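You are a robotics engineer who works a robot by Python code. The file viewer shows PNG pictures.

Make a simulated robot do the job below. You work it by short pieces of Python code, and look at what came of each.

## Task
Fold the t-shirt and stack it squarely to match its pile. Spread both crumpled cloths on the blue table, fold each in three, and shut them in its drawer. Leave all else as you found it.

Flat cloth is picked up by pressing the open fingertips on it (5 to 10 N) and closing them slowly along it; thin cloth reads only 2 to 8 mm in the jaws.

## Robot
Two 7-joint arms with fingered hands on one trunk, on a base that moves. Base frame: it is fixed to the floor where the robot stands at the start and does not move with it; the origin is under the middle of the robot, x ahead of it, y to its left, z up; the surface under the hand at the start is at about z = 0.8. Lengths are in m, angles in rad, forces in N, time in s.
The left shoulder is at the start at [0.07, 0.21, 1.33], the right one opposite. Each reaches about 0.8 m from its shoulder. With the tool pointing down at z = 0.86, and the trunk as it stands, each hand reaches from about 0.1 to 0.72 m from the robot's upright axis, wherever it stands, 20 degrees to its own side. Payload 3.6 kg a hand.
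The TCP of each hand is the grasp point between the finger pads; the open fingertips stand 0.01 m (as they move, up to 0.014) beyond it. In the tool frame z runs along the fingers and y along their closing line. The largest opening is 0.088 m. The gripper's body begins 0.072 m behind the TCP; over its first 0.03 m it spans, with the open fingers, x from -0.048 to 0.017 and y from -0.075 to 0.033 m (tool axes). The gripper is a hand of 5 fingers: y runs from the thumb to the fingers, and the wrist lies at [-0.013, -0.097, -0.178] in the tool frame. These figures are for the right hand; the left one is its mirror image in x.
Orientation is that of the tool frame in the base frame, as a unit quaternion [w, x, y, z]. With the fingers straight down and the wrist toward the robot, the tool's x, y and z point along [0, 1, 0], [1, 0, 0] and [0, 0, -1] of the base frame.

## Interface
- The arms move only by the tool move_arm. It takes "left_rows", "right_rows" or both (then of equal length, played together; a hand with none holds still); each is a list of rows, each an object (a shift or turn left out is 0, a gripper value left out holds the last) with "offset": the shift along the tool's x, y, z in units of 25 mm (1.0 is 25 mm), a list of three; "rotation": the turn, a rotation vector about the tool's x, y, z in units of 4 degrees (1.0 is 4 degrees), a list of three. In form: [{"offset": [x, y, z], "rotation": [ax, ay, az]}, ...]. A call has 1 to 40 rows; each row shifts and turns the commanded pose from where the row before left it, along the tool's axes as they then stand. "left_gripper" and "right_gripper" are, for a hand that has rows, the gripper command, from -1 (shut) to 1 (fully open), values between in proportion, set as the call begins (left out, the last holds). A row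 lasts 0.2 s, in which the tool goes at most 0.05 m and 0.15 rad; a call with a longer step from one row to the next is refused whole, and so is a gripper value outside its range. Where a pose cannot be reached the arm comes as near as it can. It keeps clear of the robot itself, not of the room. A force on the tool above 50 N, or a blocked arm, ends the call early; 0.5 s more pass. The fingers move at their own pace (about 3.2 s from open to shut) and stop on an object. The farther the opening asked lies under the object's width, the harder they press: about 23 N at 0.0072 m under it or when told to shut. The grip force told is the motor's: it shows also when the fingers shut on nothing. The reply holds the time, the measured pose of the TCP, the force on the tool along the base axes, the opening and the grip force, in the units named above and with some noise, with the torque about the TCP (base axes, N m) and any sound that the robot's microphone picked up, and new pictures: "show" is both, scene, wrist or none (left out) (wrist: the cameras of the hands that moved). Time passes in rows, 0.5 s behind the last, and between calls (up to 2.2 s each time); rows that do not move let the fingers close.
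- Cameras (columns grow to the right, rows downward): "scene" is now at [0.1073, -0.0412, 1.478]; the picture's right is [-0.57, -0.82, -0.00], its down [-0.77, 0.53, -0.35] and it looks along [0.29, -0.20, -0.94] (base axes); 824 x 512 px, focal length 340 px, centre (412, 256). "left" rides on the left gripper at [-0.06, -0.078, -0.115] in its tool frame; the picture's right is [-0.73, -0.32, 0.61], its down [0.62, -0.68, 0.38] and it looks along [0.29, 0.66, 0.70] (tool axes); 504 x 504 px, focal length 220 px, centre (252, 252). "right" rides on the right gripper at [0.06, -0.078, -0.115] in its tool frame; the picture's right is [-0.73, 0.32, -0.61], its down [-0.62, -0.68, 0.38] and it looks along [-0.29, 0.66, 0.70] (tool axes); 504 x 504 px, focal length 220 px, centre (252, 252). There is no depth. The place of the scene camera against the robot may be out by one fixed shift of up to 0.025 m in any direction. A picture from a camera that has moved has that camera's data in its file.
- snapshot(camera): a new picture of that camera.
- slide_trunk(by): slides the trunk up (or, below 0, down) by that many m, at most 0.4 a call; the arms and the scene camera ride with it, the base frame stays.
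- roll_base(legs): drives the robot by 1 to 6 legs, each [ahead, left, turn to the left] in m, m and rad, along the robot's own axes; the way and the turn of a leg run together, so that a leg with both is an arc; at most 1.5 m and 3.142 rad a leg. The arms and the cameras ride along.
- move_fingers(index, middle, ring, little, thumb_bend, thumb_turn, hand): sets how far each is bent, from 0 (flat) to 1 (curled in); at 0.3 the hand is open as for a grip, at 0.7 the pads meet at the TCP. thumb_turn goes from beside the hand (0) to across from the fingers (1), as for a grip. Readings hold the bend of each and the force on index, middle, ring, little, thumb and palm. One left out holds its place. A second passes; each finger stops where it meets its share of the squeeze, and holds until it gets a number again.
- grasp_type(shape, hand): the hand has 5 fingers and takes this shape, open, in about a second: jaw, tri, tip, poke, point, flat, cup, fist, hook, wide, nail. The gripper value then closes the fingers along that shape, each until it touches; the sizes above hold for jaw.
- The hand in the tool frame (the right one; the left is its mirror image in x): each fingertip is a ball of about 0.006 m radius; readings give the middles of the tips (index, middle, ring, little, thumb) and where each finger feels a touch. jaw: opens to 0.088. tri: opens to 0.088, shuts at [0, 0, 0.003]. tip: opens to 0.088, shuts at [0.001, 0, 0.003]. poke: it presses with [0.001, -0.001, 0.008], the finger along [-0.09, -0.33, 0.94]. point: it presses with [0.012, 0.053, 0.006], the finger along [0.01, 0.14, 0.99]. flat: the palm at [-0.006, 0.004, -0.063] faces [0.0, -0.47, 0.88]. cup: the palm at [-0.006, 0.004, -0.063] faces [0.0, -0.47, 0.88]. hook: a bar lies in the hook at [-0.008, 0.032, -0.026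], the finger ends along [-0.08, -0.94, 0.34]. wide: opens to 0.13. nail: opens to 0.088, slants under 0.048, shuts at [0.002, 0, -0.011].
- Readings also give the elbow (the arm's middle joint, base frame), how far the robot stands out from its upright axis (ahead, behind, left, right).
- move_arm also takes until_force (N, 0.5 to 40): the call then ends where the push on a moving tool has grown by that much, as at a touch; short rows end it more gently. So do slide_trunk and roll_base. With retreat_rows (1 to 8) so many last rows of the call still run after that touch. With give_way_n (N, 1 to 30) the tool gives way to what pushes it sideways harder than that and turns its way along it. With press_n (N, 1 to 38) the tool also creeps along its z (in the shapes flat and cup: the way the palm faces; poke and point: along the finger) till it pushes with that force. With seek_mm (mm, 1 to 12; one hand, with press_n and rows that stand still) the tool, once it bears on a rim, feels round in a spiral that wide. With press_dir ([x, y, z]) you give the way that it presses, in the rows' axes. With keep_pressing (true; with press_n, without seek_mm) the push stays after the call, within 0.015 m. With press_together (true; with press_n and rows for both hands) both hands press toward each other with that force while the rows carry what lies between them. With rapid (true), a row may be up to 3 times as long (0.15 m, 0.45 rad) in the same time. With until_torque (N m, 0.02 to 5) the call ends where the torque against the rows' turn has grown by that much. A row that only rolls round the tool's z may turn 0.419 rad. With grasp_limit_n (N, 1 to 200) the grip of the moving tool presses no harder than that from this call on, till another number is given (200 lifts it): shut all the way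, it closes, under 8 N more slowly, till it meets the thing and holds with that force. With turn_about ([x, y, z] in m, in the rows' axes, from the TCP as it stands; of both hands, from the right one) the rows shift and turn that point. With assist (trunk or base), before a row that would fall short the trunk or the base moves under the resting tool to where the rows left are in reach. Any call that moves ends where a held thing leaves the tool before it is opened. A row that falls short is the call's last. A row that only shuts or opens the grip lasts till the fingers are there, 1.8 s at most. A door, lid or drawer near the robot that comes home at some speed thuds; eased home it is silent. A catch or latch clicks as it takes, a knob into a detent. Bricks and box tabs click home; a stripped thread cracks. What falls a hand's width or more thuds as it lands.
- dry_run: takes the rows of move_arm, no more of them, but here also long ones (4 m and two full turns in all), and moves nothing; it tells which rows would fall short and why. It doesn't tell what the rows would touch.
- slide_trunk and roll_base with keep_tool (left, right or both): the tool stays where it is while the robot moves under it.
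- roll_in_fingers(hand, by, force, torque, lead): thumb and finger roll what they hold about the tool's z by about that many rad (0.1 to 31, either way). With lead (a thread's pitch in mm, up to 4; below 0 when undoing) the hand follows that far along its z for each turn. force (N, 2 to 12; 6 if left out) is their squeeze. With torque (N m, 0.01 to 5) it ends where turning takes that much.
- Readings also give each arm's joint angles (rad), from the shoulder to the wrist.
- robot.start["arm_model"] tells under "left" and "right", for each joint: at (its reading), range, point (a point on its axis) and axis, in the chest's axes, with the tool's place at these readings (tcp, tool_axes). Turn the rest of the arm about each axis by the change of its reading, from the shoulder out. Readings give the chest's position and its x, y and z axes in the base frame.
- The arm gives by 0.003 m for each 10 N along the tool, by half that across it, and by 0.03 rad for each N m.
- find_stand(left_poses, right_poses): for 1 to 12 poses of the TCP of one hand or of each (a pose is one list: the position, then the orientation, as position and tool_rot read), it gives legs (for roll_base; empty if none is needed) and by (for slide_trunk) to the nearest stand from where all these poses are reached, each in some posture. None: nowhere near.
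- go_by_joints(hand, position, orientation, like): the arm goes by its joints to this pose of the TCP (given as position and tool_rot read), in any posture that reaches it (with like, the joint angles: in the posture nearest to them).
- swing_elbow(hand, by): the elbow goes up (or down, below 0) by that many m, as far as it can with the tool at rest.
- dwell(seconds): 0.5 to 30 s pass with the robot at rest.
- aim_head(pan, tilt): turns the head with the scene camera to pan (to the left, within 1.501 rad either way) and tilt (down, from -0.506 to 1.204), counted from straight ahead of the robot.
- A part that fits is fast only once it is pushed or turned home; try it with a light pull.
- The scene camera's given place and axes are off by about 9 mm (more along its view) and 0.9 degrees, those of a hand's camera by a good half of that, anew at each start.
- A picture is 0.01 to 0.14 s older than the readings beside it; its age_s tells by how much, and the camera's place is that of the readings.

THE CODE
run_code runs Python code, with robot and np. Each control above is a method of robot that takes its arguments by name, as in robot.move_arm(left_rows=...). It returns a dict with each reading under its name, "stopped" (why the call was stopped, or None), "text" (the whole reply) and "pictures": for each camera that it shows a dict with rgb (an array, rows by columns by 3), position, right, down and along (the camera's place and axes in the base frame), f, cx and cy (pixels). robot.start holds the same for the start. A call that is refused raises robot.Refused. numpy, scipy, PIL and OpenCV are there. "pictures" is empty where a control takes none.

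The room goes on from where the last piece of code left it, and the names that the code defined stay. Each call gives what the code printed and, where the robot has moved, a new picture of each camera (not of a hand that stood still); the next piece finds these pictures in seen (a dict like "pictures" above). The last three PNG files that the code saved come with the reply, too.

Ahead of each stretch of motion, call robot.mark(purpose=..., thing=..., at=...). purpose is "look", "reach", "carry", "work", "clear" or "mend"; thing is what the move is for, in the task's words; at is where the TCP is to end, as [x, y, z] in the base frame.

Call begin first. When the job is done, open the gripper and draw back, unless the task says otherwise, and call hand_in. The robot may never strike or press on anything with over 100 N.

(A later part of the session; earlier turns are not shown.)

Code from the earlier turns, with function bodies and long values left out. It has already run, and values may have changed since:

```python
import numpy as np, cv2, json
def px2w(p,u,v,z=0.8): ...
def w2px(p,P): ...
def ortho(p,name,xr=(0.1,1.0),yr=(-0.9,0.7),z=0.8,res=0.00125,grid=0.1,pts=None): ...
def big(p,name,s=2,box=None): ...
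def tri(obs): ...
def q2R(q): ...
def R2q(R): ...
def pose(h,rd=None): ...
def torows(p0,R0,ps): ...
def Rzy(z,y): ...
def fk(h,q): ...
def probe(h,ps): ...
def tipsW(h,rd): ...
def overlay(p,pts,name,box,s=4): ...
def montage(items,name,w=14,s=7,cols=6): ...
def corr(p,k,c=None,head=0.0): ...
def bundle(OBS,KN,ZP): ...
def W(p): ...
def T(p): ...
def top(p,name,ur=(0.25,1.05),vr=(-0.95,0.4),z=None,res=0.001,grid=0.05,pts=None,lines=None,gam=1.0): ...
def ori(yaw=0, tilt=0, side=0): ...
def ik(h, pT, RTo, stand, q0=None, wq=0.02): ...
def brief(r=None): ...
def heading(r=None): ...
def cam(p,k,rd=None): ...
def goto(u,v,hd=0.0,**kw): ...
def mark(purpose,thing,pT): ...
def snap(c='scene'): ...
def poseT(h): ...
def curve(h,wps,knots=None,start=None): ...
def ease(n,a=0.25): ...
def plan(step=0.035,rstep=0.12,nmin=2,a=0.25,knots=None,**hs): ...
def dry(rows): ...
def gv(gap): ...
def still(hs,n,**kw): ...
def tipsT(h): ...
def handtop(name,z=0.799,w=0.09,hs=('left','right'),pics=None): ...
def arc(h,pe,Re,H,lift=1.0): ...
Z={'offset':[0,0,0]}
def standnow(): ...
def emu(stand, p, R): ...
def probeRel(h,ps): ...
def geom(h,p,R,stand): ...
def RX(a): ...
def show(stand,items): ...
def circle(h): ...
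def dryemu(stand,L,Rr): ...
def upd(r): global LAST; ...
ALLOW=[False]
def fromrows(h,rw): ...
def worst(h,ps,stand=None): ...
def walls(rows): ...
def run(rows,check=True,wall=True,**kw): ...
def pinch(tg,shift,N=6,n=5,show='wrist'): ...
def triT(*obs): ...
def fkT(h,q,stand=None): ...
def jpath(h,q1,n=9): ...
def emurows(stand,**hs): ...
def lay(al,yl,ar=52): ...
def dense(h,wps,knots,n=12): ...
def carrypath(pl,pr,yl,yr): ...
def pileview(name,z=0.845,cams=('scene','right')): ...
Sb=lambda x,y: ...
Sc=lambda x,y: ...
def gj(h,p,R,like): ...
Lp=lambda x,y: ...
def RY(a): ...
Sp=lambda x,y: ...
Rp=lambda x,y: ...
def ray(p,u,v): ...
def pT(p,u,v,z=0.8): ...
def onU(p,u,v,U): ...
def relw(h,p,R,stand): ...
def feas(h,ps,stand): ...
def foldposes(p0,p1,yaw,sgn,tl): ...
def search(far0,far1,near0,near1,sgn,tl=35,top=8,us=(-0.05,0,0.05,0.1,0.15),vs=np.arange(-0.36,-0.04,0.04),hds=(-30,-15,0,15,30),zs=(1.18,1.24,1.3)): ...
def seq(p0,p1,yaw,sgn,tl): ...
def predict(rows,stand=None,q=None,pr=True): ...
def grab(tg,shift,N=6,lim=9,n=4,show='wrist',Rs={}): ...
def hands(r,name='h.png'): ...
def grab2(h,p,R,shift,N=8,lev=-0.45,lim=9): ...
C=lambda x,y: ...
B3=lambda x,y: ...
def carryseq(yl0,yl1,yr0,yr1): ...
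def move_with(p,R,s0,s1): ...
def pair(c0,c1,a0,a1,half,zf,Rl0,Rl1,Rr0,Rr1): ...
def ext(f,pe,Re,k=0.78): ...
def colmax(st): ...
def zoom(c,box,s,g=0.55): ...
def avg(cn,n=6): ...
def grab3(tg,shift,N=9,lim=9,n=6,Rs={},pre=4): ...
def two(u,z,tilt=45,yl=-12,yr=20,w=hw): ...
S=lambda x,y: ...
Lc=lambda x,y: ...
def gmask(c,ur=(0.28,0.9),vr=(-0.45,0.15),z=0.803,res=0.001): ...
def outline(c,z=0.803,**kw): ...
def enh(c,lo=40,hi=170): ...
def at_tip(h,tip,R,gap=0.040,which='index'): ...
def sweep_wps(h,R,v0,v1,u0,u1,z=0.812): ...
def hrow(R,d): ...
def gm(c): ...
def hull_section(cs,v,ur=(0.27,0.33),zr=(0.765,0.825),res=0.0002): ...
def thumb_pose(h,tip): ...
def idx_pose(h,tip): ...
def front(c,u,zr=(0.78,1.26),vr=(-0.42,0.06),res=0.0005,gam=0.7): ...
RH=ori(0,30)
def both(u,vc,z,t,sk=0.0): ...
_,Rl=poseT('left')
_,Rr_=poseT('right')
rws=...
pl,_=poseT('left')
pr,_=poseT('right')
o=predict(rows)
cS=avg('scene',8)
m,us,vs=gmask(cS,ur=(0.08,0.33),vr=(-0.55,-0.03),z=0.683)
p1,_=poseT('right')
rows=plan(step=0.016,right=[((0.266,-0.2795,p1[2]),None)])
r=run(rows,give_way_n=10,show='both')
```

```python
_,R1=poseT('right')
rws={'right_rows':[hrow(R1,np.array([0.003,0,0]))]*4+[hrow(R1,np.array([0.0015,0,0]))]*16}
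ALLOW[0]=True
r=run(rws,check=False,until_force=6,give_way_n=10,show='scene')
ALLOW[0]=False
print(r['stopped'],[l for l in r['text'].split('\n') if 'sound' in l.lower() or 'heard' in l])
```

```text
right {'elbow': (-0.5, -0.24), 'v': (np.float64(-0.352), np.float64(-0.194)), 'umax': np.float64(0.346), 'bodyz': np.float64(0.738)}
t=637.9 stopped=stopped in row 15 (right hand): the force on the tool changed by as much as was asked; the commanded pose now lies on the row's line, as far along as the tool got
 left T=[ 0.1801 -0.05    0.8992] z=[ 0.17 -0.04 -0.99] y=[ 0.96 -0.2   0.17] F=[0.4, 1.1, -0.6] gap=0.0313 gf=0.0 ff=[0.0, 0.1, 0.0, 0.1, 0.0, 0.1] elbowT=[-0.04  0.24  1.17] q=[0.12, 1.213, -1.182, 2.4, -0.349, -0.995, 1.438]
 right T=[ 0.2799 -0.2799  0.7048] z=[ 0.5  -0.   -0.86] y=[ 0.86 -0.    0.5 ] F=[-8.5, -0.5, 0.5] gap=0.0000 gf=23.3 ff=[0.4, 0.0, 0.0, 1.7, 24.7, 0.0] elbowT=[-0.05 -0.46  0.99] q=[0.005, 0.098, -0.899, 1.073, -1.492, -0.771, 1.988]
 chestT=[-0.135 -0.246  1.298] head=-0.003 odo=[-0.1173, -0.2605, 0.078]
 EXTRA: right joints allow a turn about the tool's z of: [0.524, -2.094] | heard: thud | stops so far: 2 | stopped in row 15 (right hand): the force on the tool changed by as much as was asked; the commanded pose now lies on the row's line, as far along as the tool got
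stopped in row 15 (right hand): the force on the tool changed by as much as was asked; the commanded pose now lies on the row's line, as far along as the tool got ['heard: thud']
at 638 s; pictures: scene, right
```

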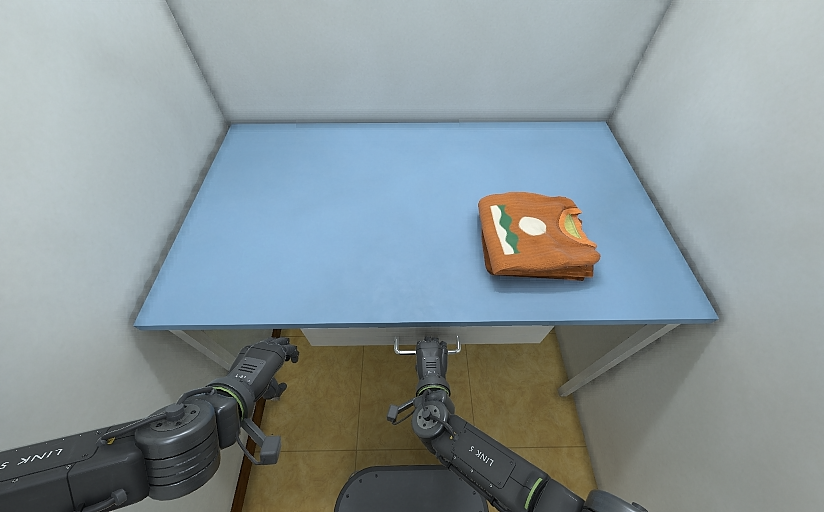

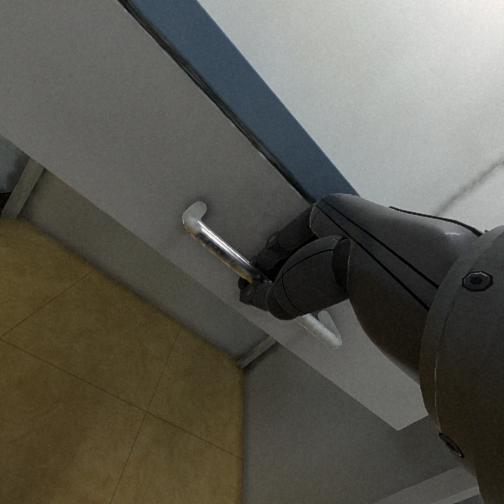

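```python
mark('clear','drawer',(0.19,-0.33,0.86))
p1,_=poseT('right')
run(plan(step=0.003,a=0,nmin=3,right=[((0.2735,p1[1],0.708),None)]),right_gripper=gv(0.028))
p1,R1=poseT('right')
run(plan(step=0.014,nmin=3,right=[(p1-0.045*R1.apply([0,0,1]),None)]))
rows=plan(step=0.03,right=[((0.215,-0.30,0.82),ori(0,24)),((0.19,-0.35,0.89),ori(5,14))],left=[((0.178,-0.06,0.90),None),((0.175,-0.075,0.90),None)],knots=[0.5,1.0]); o=predict(rows)
r=run(rows,right_gripper=1,left_gripper=1,show='both')
cS=avg('scene',8); big(cS,'a.png',2)
top(cS,'b.png',ur=(0.33,0.70),vr=(-0.76,-0.36),z=0.85,res=0.0005,grid=0.05,gam=0.8)
```

```text
dry n=3: every row is in reach
   right {'elbow': (-0.5, -0.24), 'v': (np.float64(-0.352), np.float64(-0.194)), 'umax': np.float64(0.33), 'bodyz': np.float64(0.737)}
t=639.3 stopped=None
 left T=[ 0.1805 -0.0501  0.8989] z=[ 0.16 -0.03 -0.99] y=[ 0.96 -0.2   0.17] F=[0.3, 0.3, -0.1] gap=0.0313 gf=0.1 ff=[0.0, 0.0, 0.0, 0.0, 0.0, 0.0] elbowT=[-0.04  0.24  1.17] q=[0.12, 1.213, -1.182, 2.4, -0.349, -0.995, 1.438]
 right T=[ 0.2766 -0.2799  0.7084] z=[ 0.5  -0.   -0.87] y=[ 0.87 -0.    0.5 ] F=[1.2, -0.6, 0.3] gap=0.0256 gf=0.0 ff=[0.0, 1.0, 0.0, 0.0, 0.0, 0.0] elbowT=[-0.05 -0.47  0.99] q=[-0.012, 0.105, -0.89, 1.112, -1.477, -0.773, 1.957]
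 chestT=[-0.134 -0.246  1.298] head=-0.003 odo=[-0.1174, -0.2605, 0.078]
 EXTRA: right joints allow a turn about the tool's z of: [0.698, -2.094] | stops so far: 2
dry n=5: every row is in reach
   right {'elbow': (-0.53, -0.21), 'v': (np.float64(-0.352), np.float64(-0.194)), 'umax': np.float64(0.326), 'bodyz': np.float64(0.745)}
t=641.1 stopped=None
 left T=[ 0.1804 -0.0501  0.899 ] z=[ 0.16 -0.03 -0.99] y=[ 0.96 -0.2   0.17] F=[0.1, 0.4, -0.3] gap=0.0313 gf=0.1 ff=[0.0, 0.1, 0.1, 0.0, 0.0, 0.1] elbowT=[-0.04  0.24  1.17] q=[0.12, 1.213, -1.18, 2.402, -0.349, -0.995, 1.438]
 right T=[ 0.2539 -0.2801  0.7474] z=[ 0.5  -0.   -0.87] y=[ 0.87 -0.    0.5 ] F=[1.7, 0.0, 1.1] gap=0.0283 gf=0.1 ff=[0.0, 0.0, 0.0, 0.0, 0.1, 0.1] elbowT=[-0.09 -0.49  0.99] q=[-0.133, 0.169, -0.855, 1.389, -1.379, -0.792, 1.744]
 chestT=[-0.134 -0.246  1.298] head=-0.003 odo=[-0.1174, -0.2605, 0.078]
 EXTRA: right joints allow a turn about the tool's z of: [0.698, -2.269] | stops so far: 2
right elbow v -0.61 -0.49 z 0.99 1.04 end [-0.12 -0.61  1.04] [-0.29  0.59 -0.78  2.3  -0.53 -1.11  0.99]
left elbow v 0.23 0.24 z 1.14 1.16 end [-0.03  0.23  1.14] [ 0.12  1.11 -1.19  2.42 -0.35 -1.09  1.37]
dry n=8: every row is in reach
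   right {'elbow': (-0.66, -0.16), 'v': (np.float64(-0.435), np.float64(-0.195)), 'umax': np.float64(0.301), 'bodyz': np.float64(0.789)}
   left {'elbow': (-0.3, 0.24), 'v': (np.float64(-0.139), np.float64(0.047)), 'umax': np.float64(0.248), 'bodyz': np.float64(0.965)}
t=644.1 stopped=None
 left T=[ 0.174  -0.0749  0.9003] z=[ 0.17 -0.03 -0.99] y=[ 0.96 -0.2   0.17] F=[0.1, -0.1, -0.1] gap=0.0869 gf=0.0 ff=[0.1, 0.1, 0.0, 0.0, 0.1, 0.0] elbowT=[-0.04  0.23  1.14] q=[0.117, 1.129, -1.197, 2.419, -0.36, -1.08, 1.388]
 right T=[ 0.1897 -0.3501  0.8901] z=[ 0.24  0.02 -0.97] y=[0.97 0.09 0.25] F=[1.0, 0.7, 0.8] gap=0.0814 gf=0.1 ff=[0.0, 0.0, 0.0, 0.0, 0.1, 0.0] elbowT=[-0.13 -0.6   1.03] q=[-0.325, 0.552, -0.742, 2.302, -0.536, -1.087, 0.946]
 chestT=[-0.135 -0.246  1.298] head=-0.003 odo=[-0.1174, -0.2605, 0.078]
 EXTRA: left joints allow a turn about the tool's z of: [1.047, -0.349] | right joints allow a turn about the tool's z of: [0.873, -4.887] | stops so far: 2
at 647 s; pictures: scene, right, left, a.png, b.png
```

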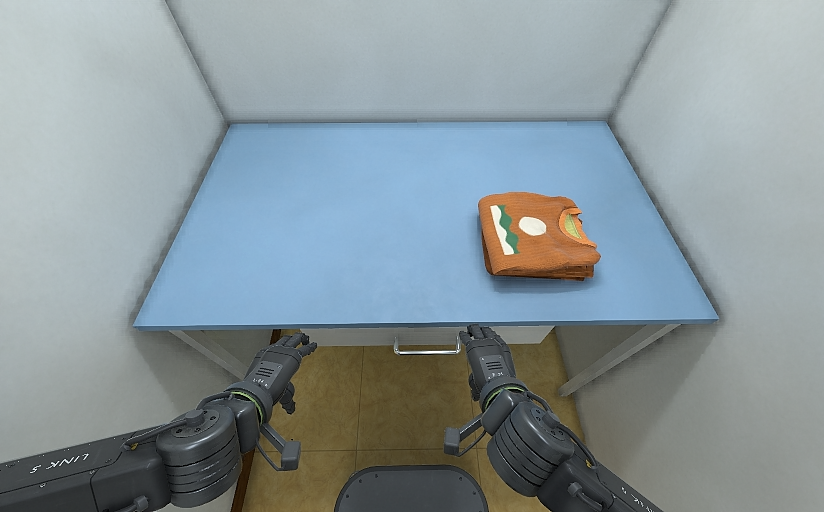

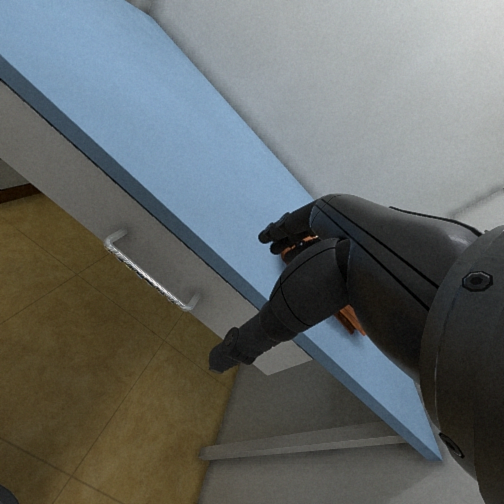

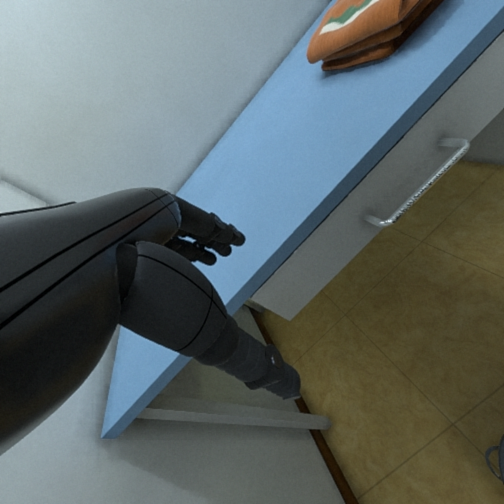

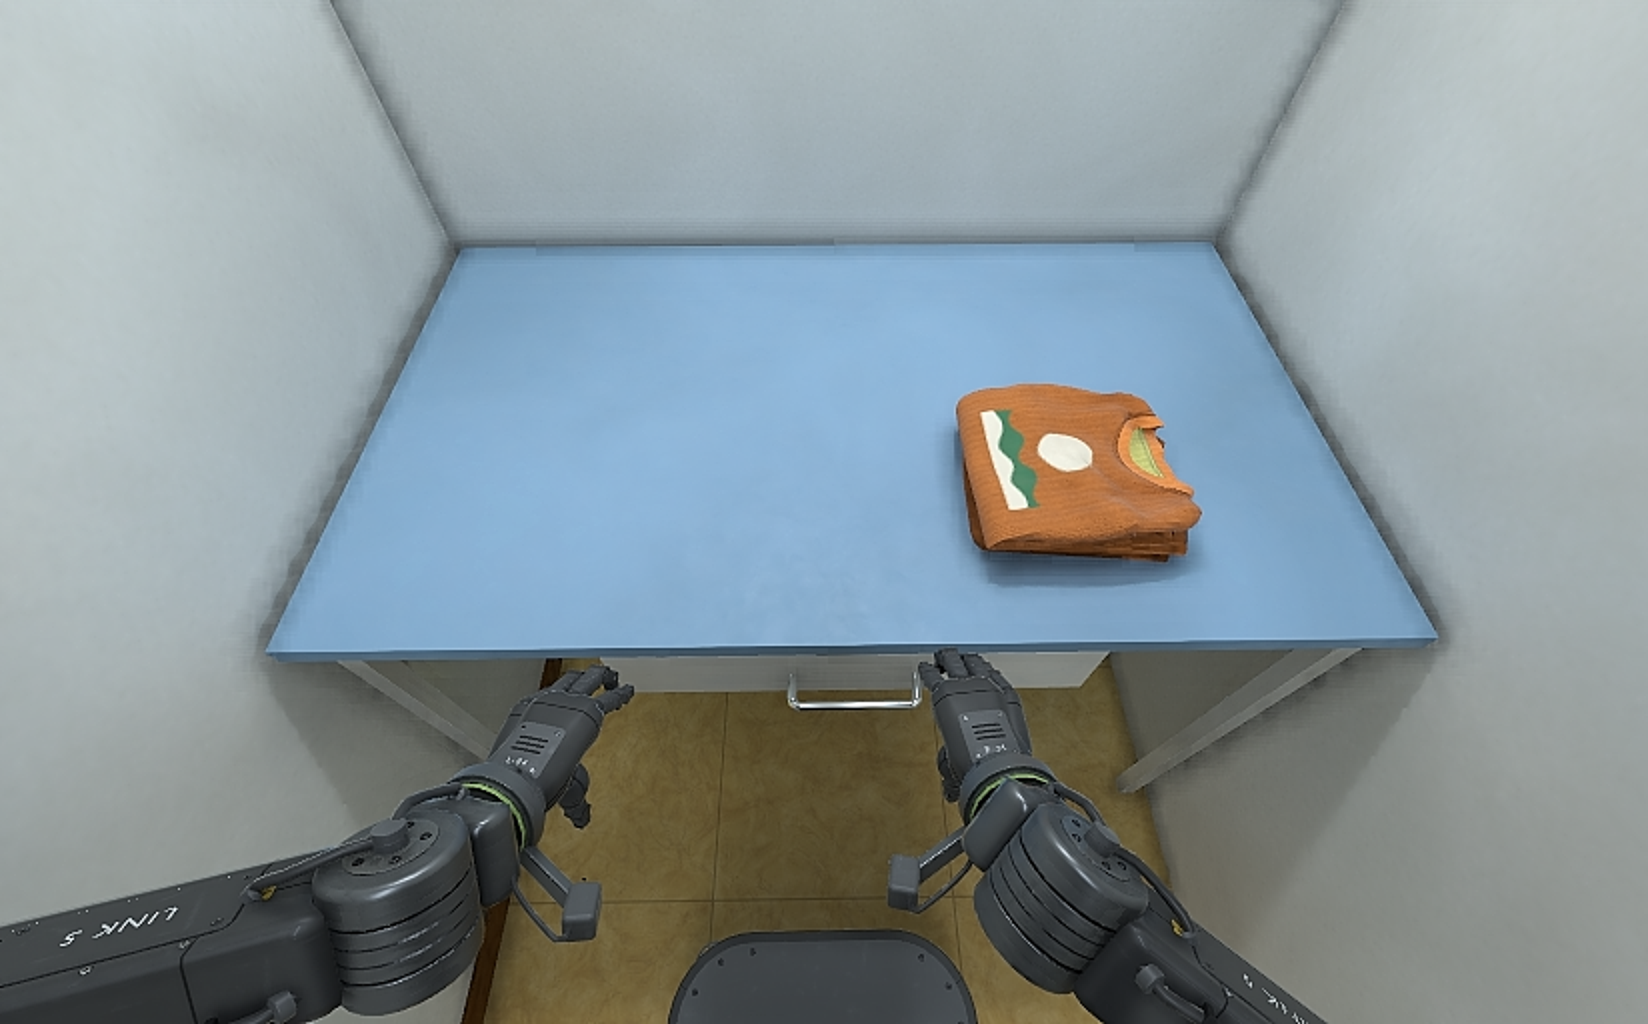

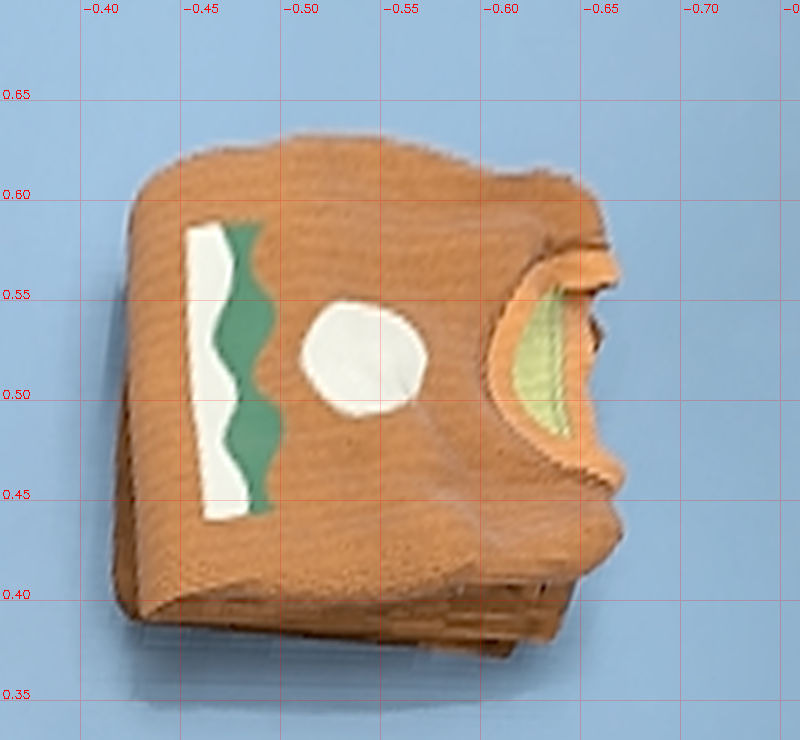

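```python
from PIL import Image
r = robot.snapshot(camera="scene")
im = Image.fromarray(np.asarray(r["pictures"]["scene"]["rgb"]).astype(np.uint8))
im.resize((im.width*2, im.height*2), Image.LANCZOS).save("final_check.png")
print(r["text"][:1500])
```

```text
taken
at 649 s; pictures: final_check.png
```

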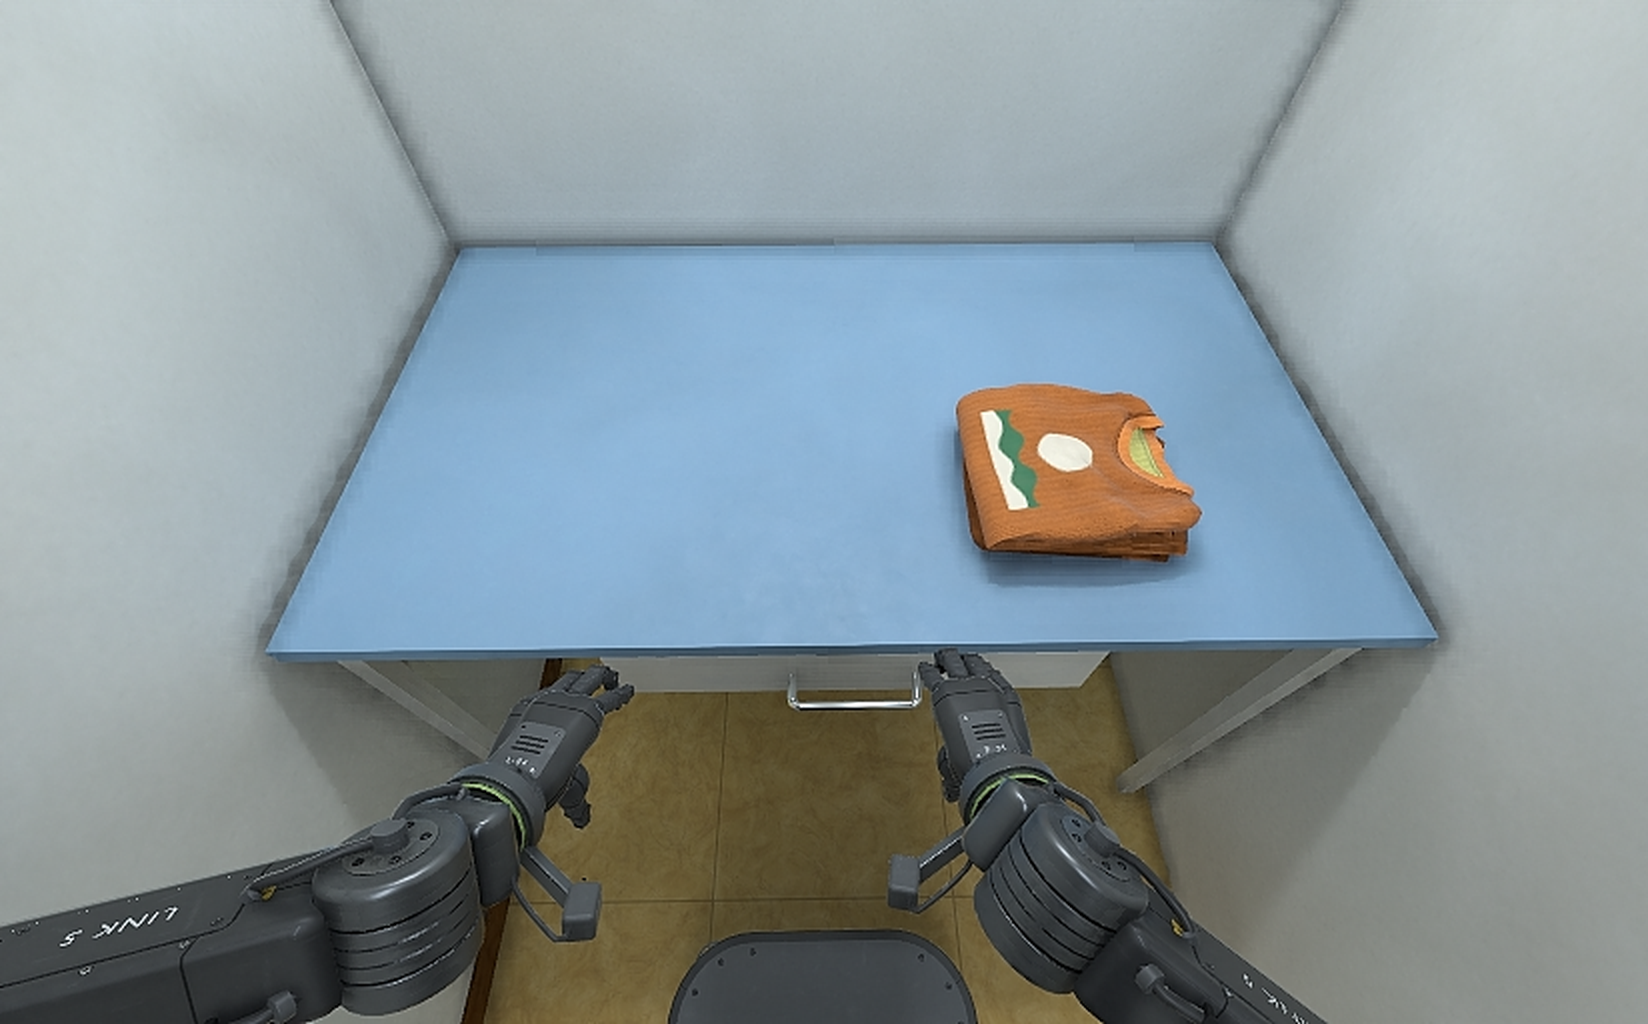

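Request:
hand_in()

```text
Handed in.
```

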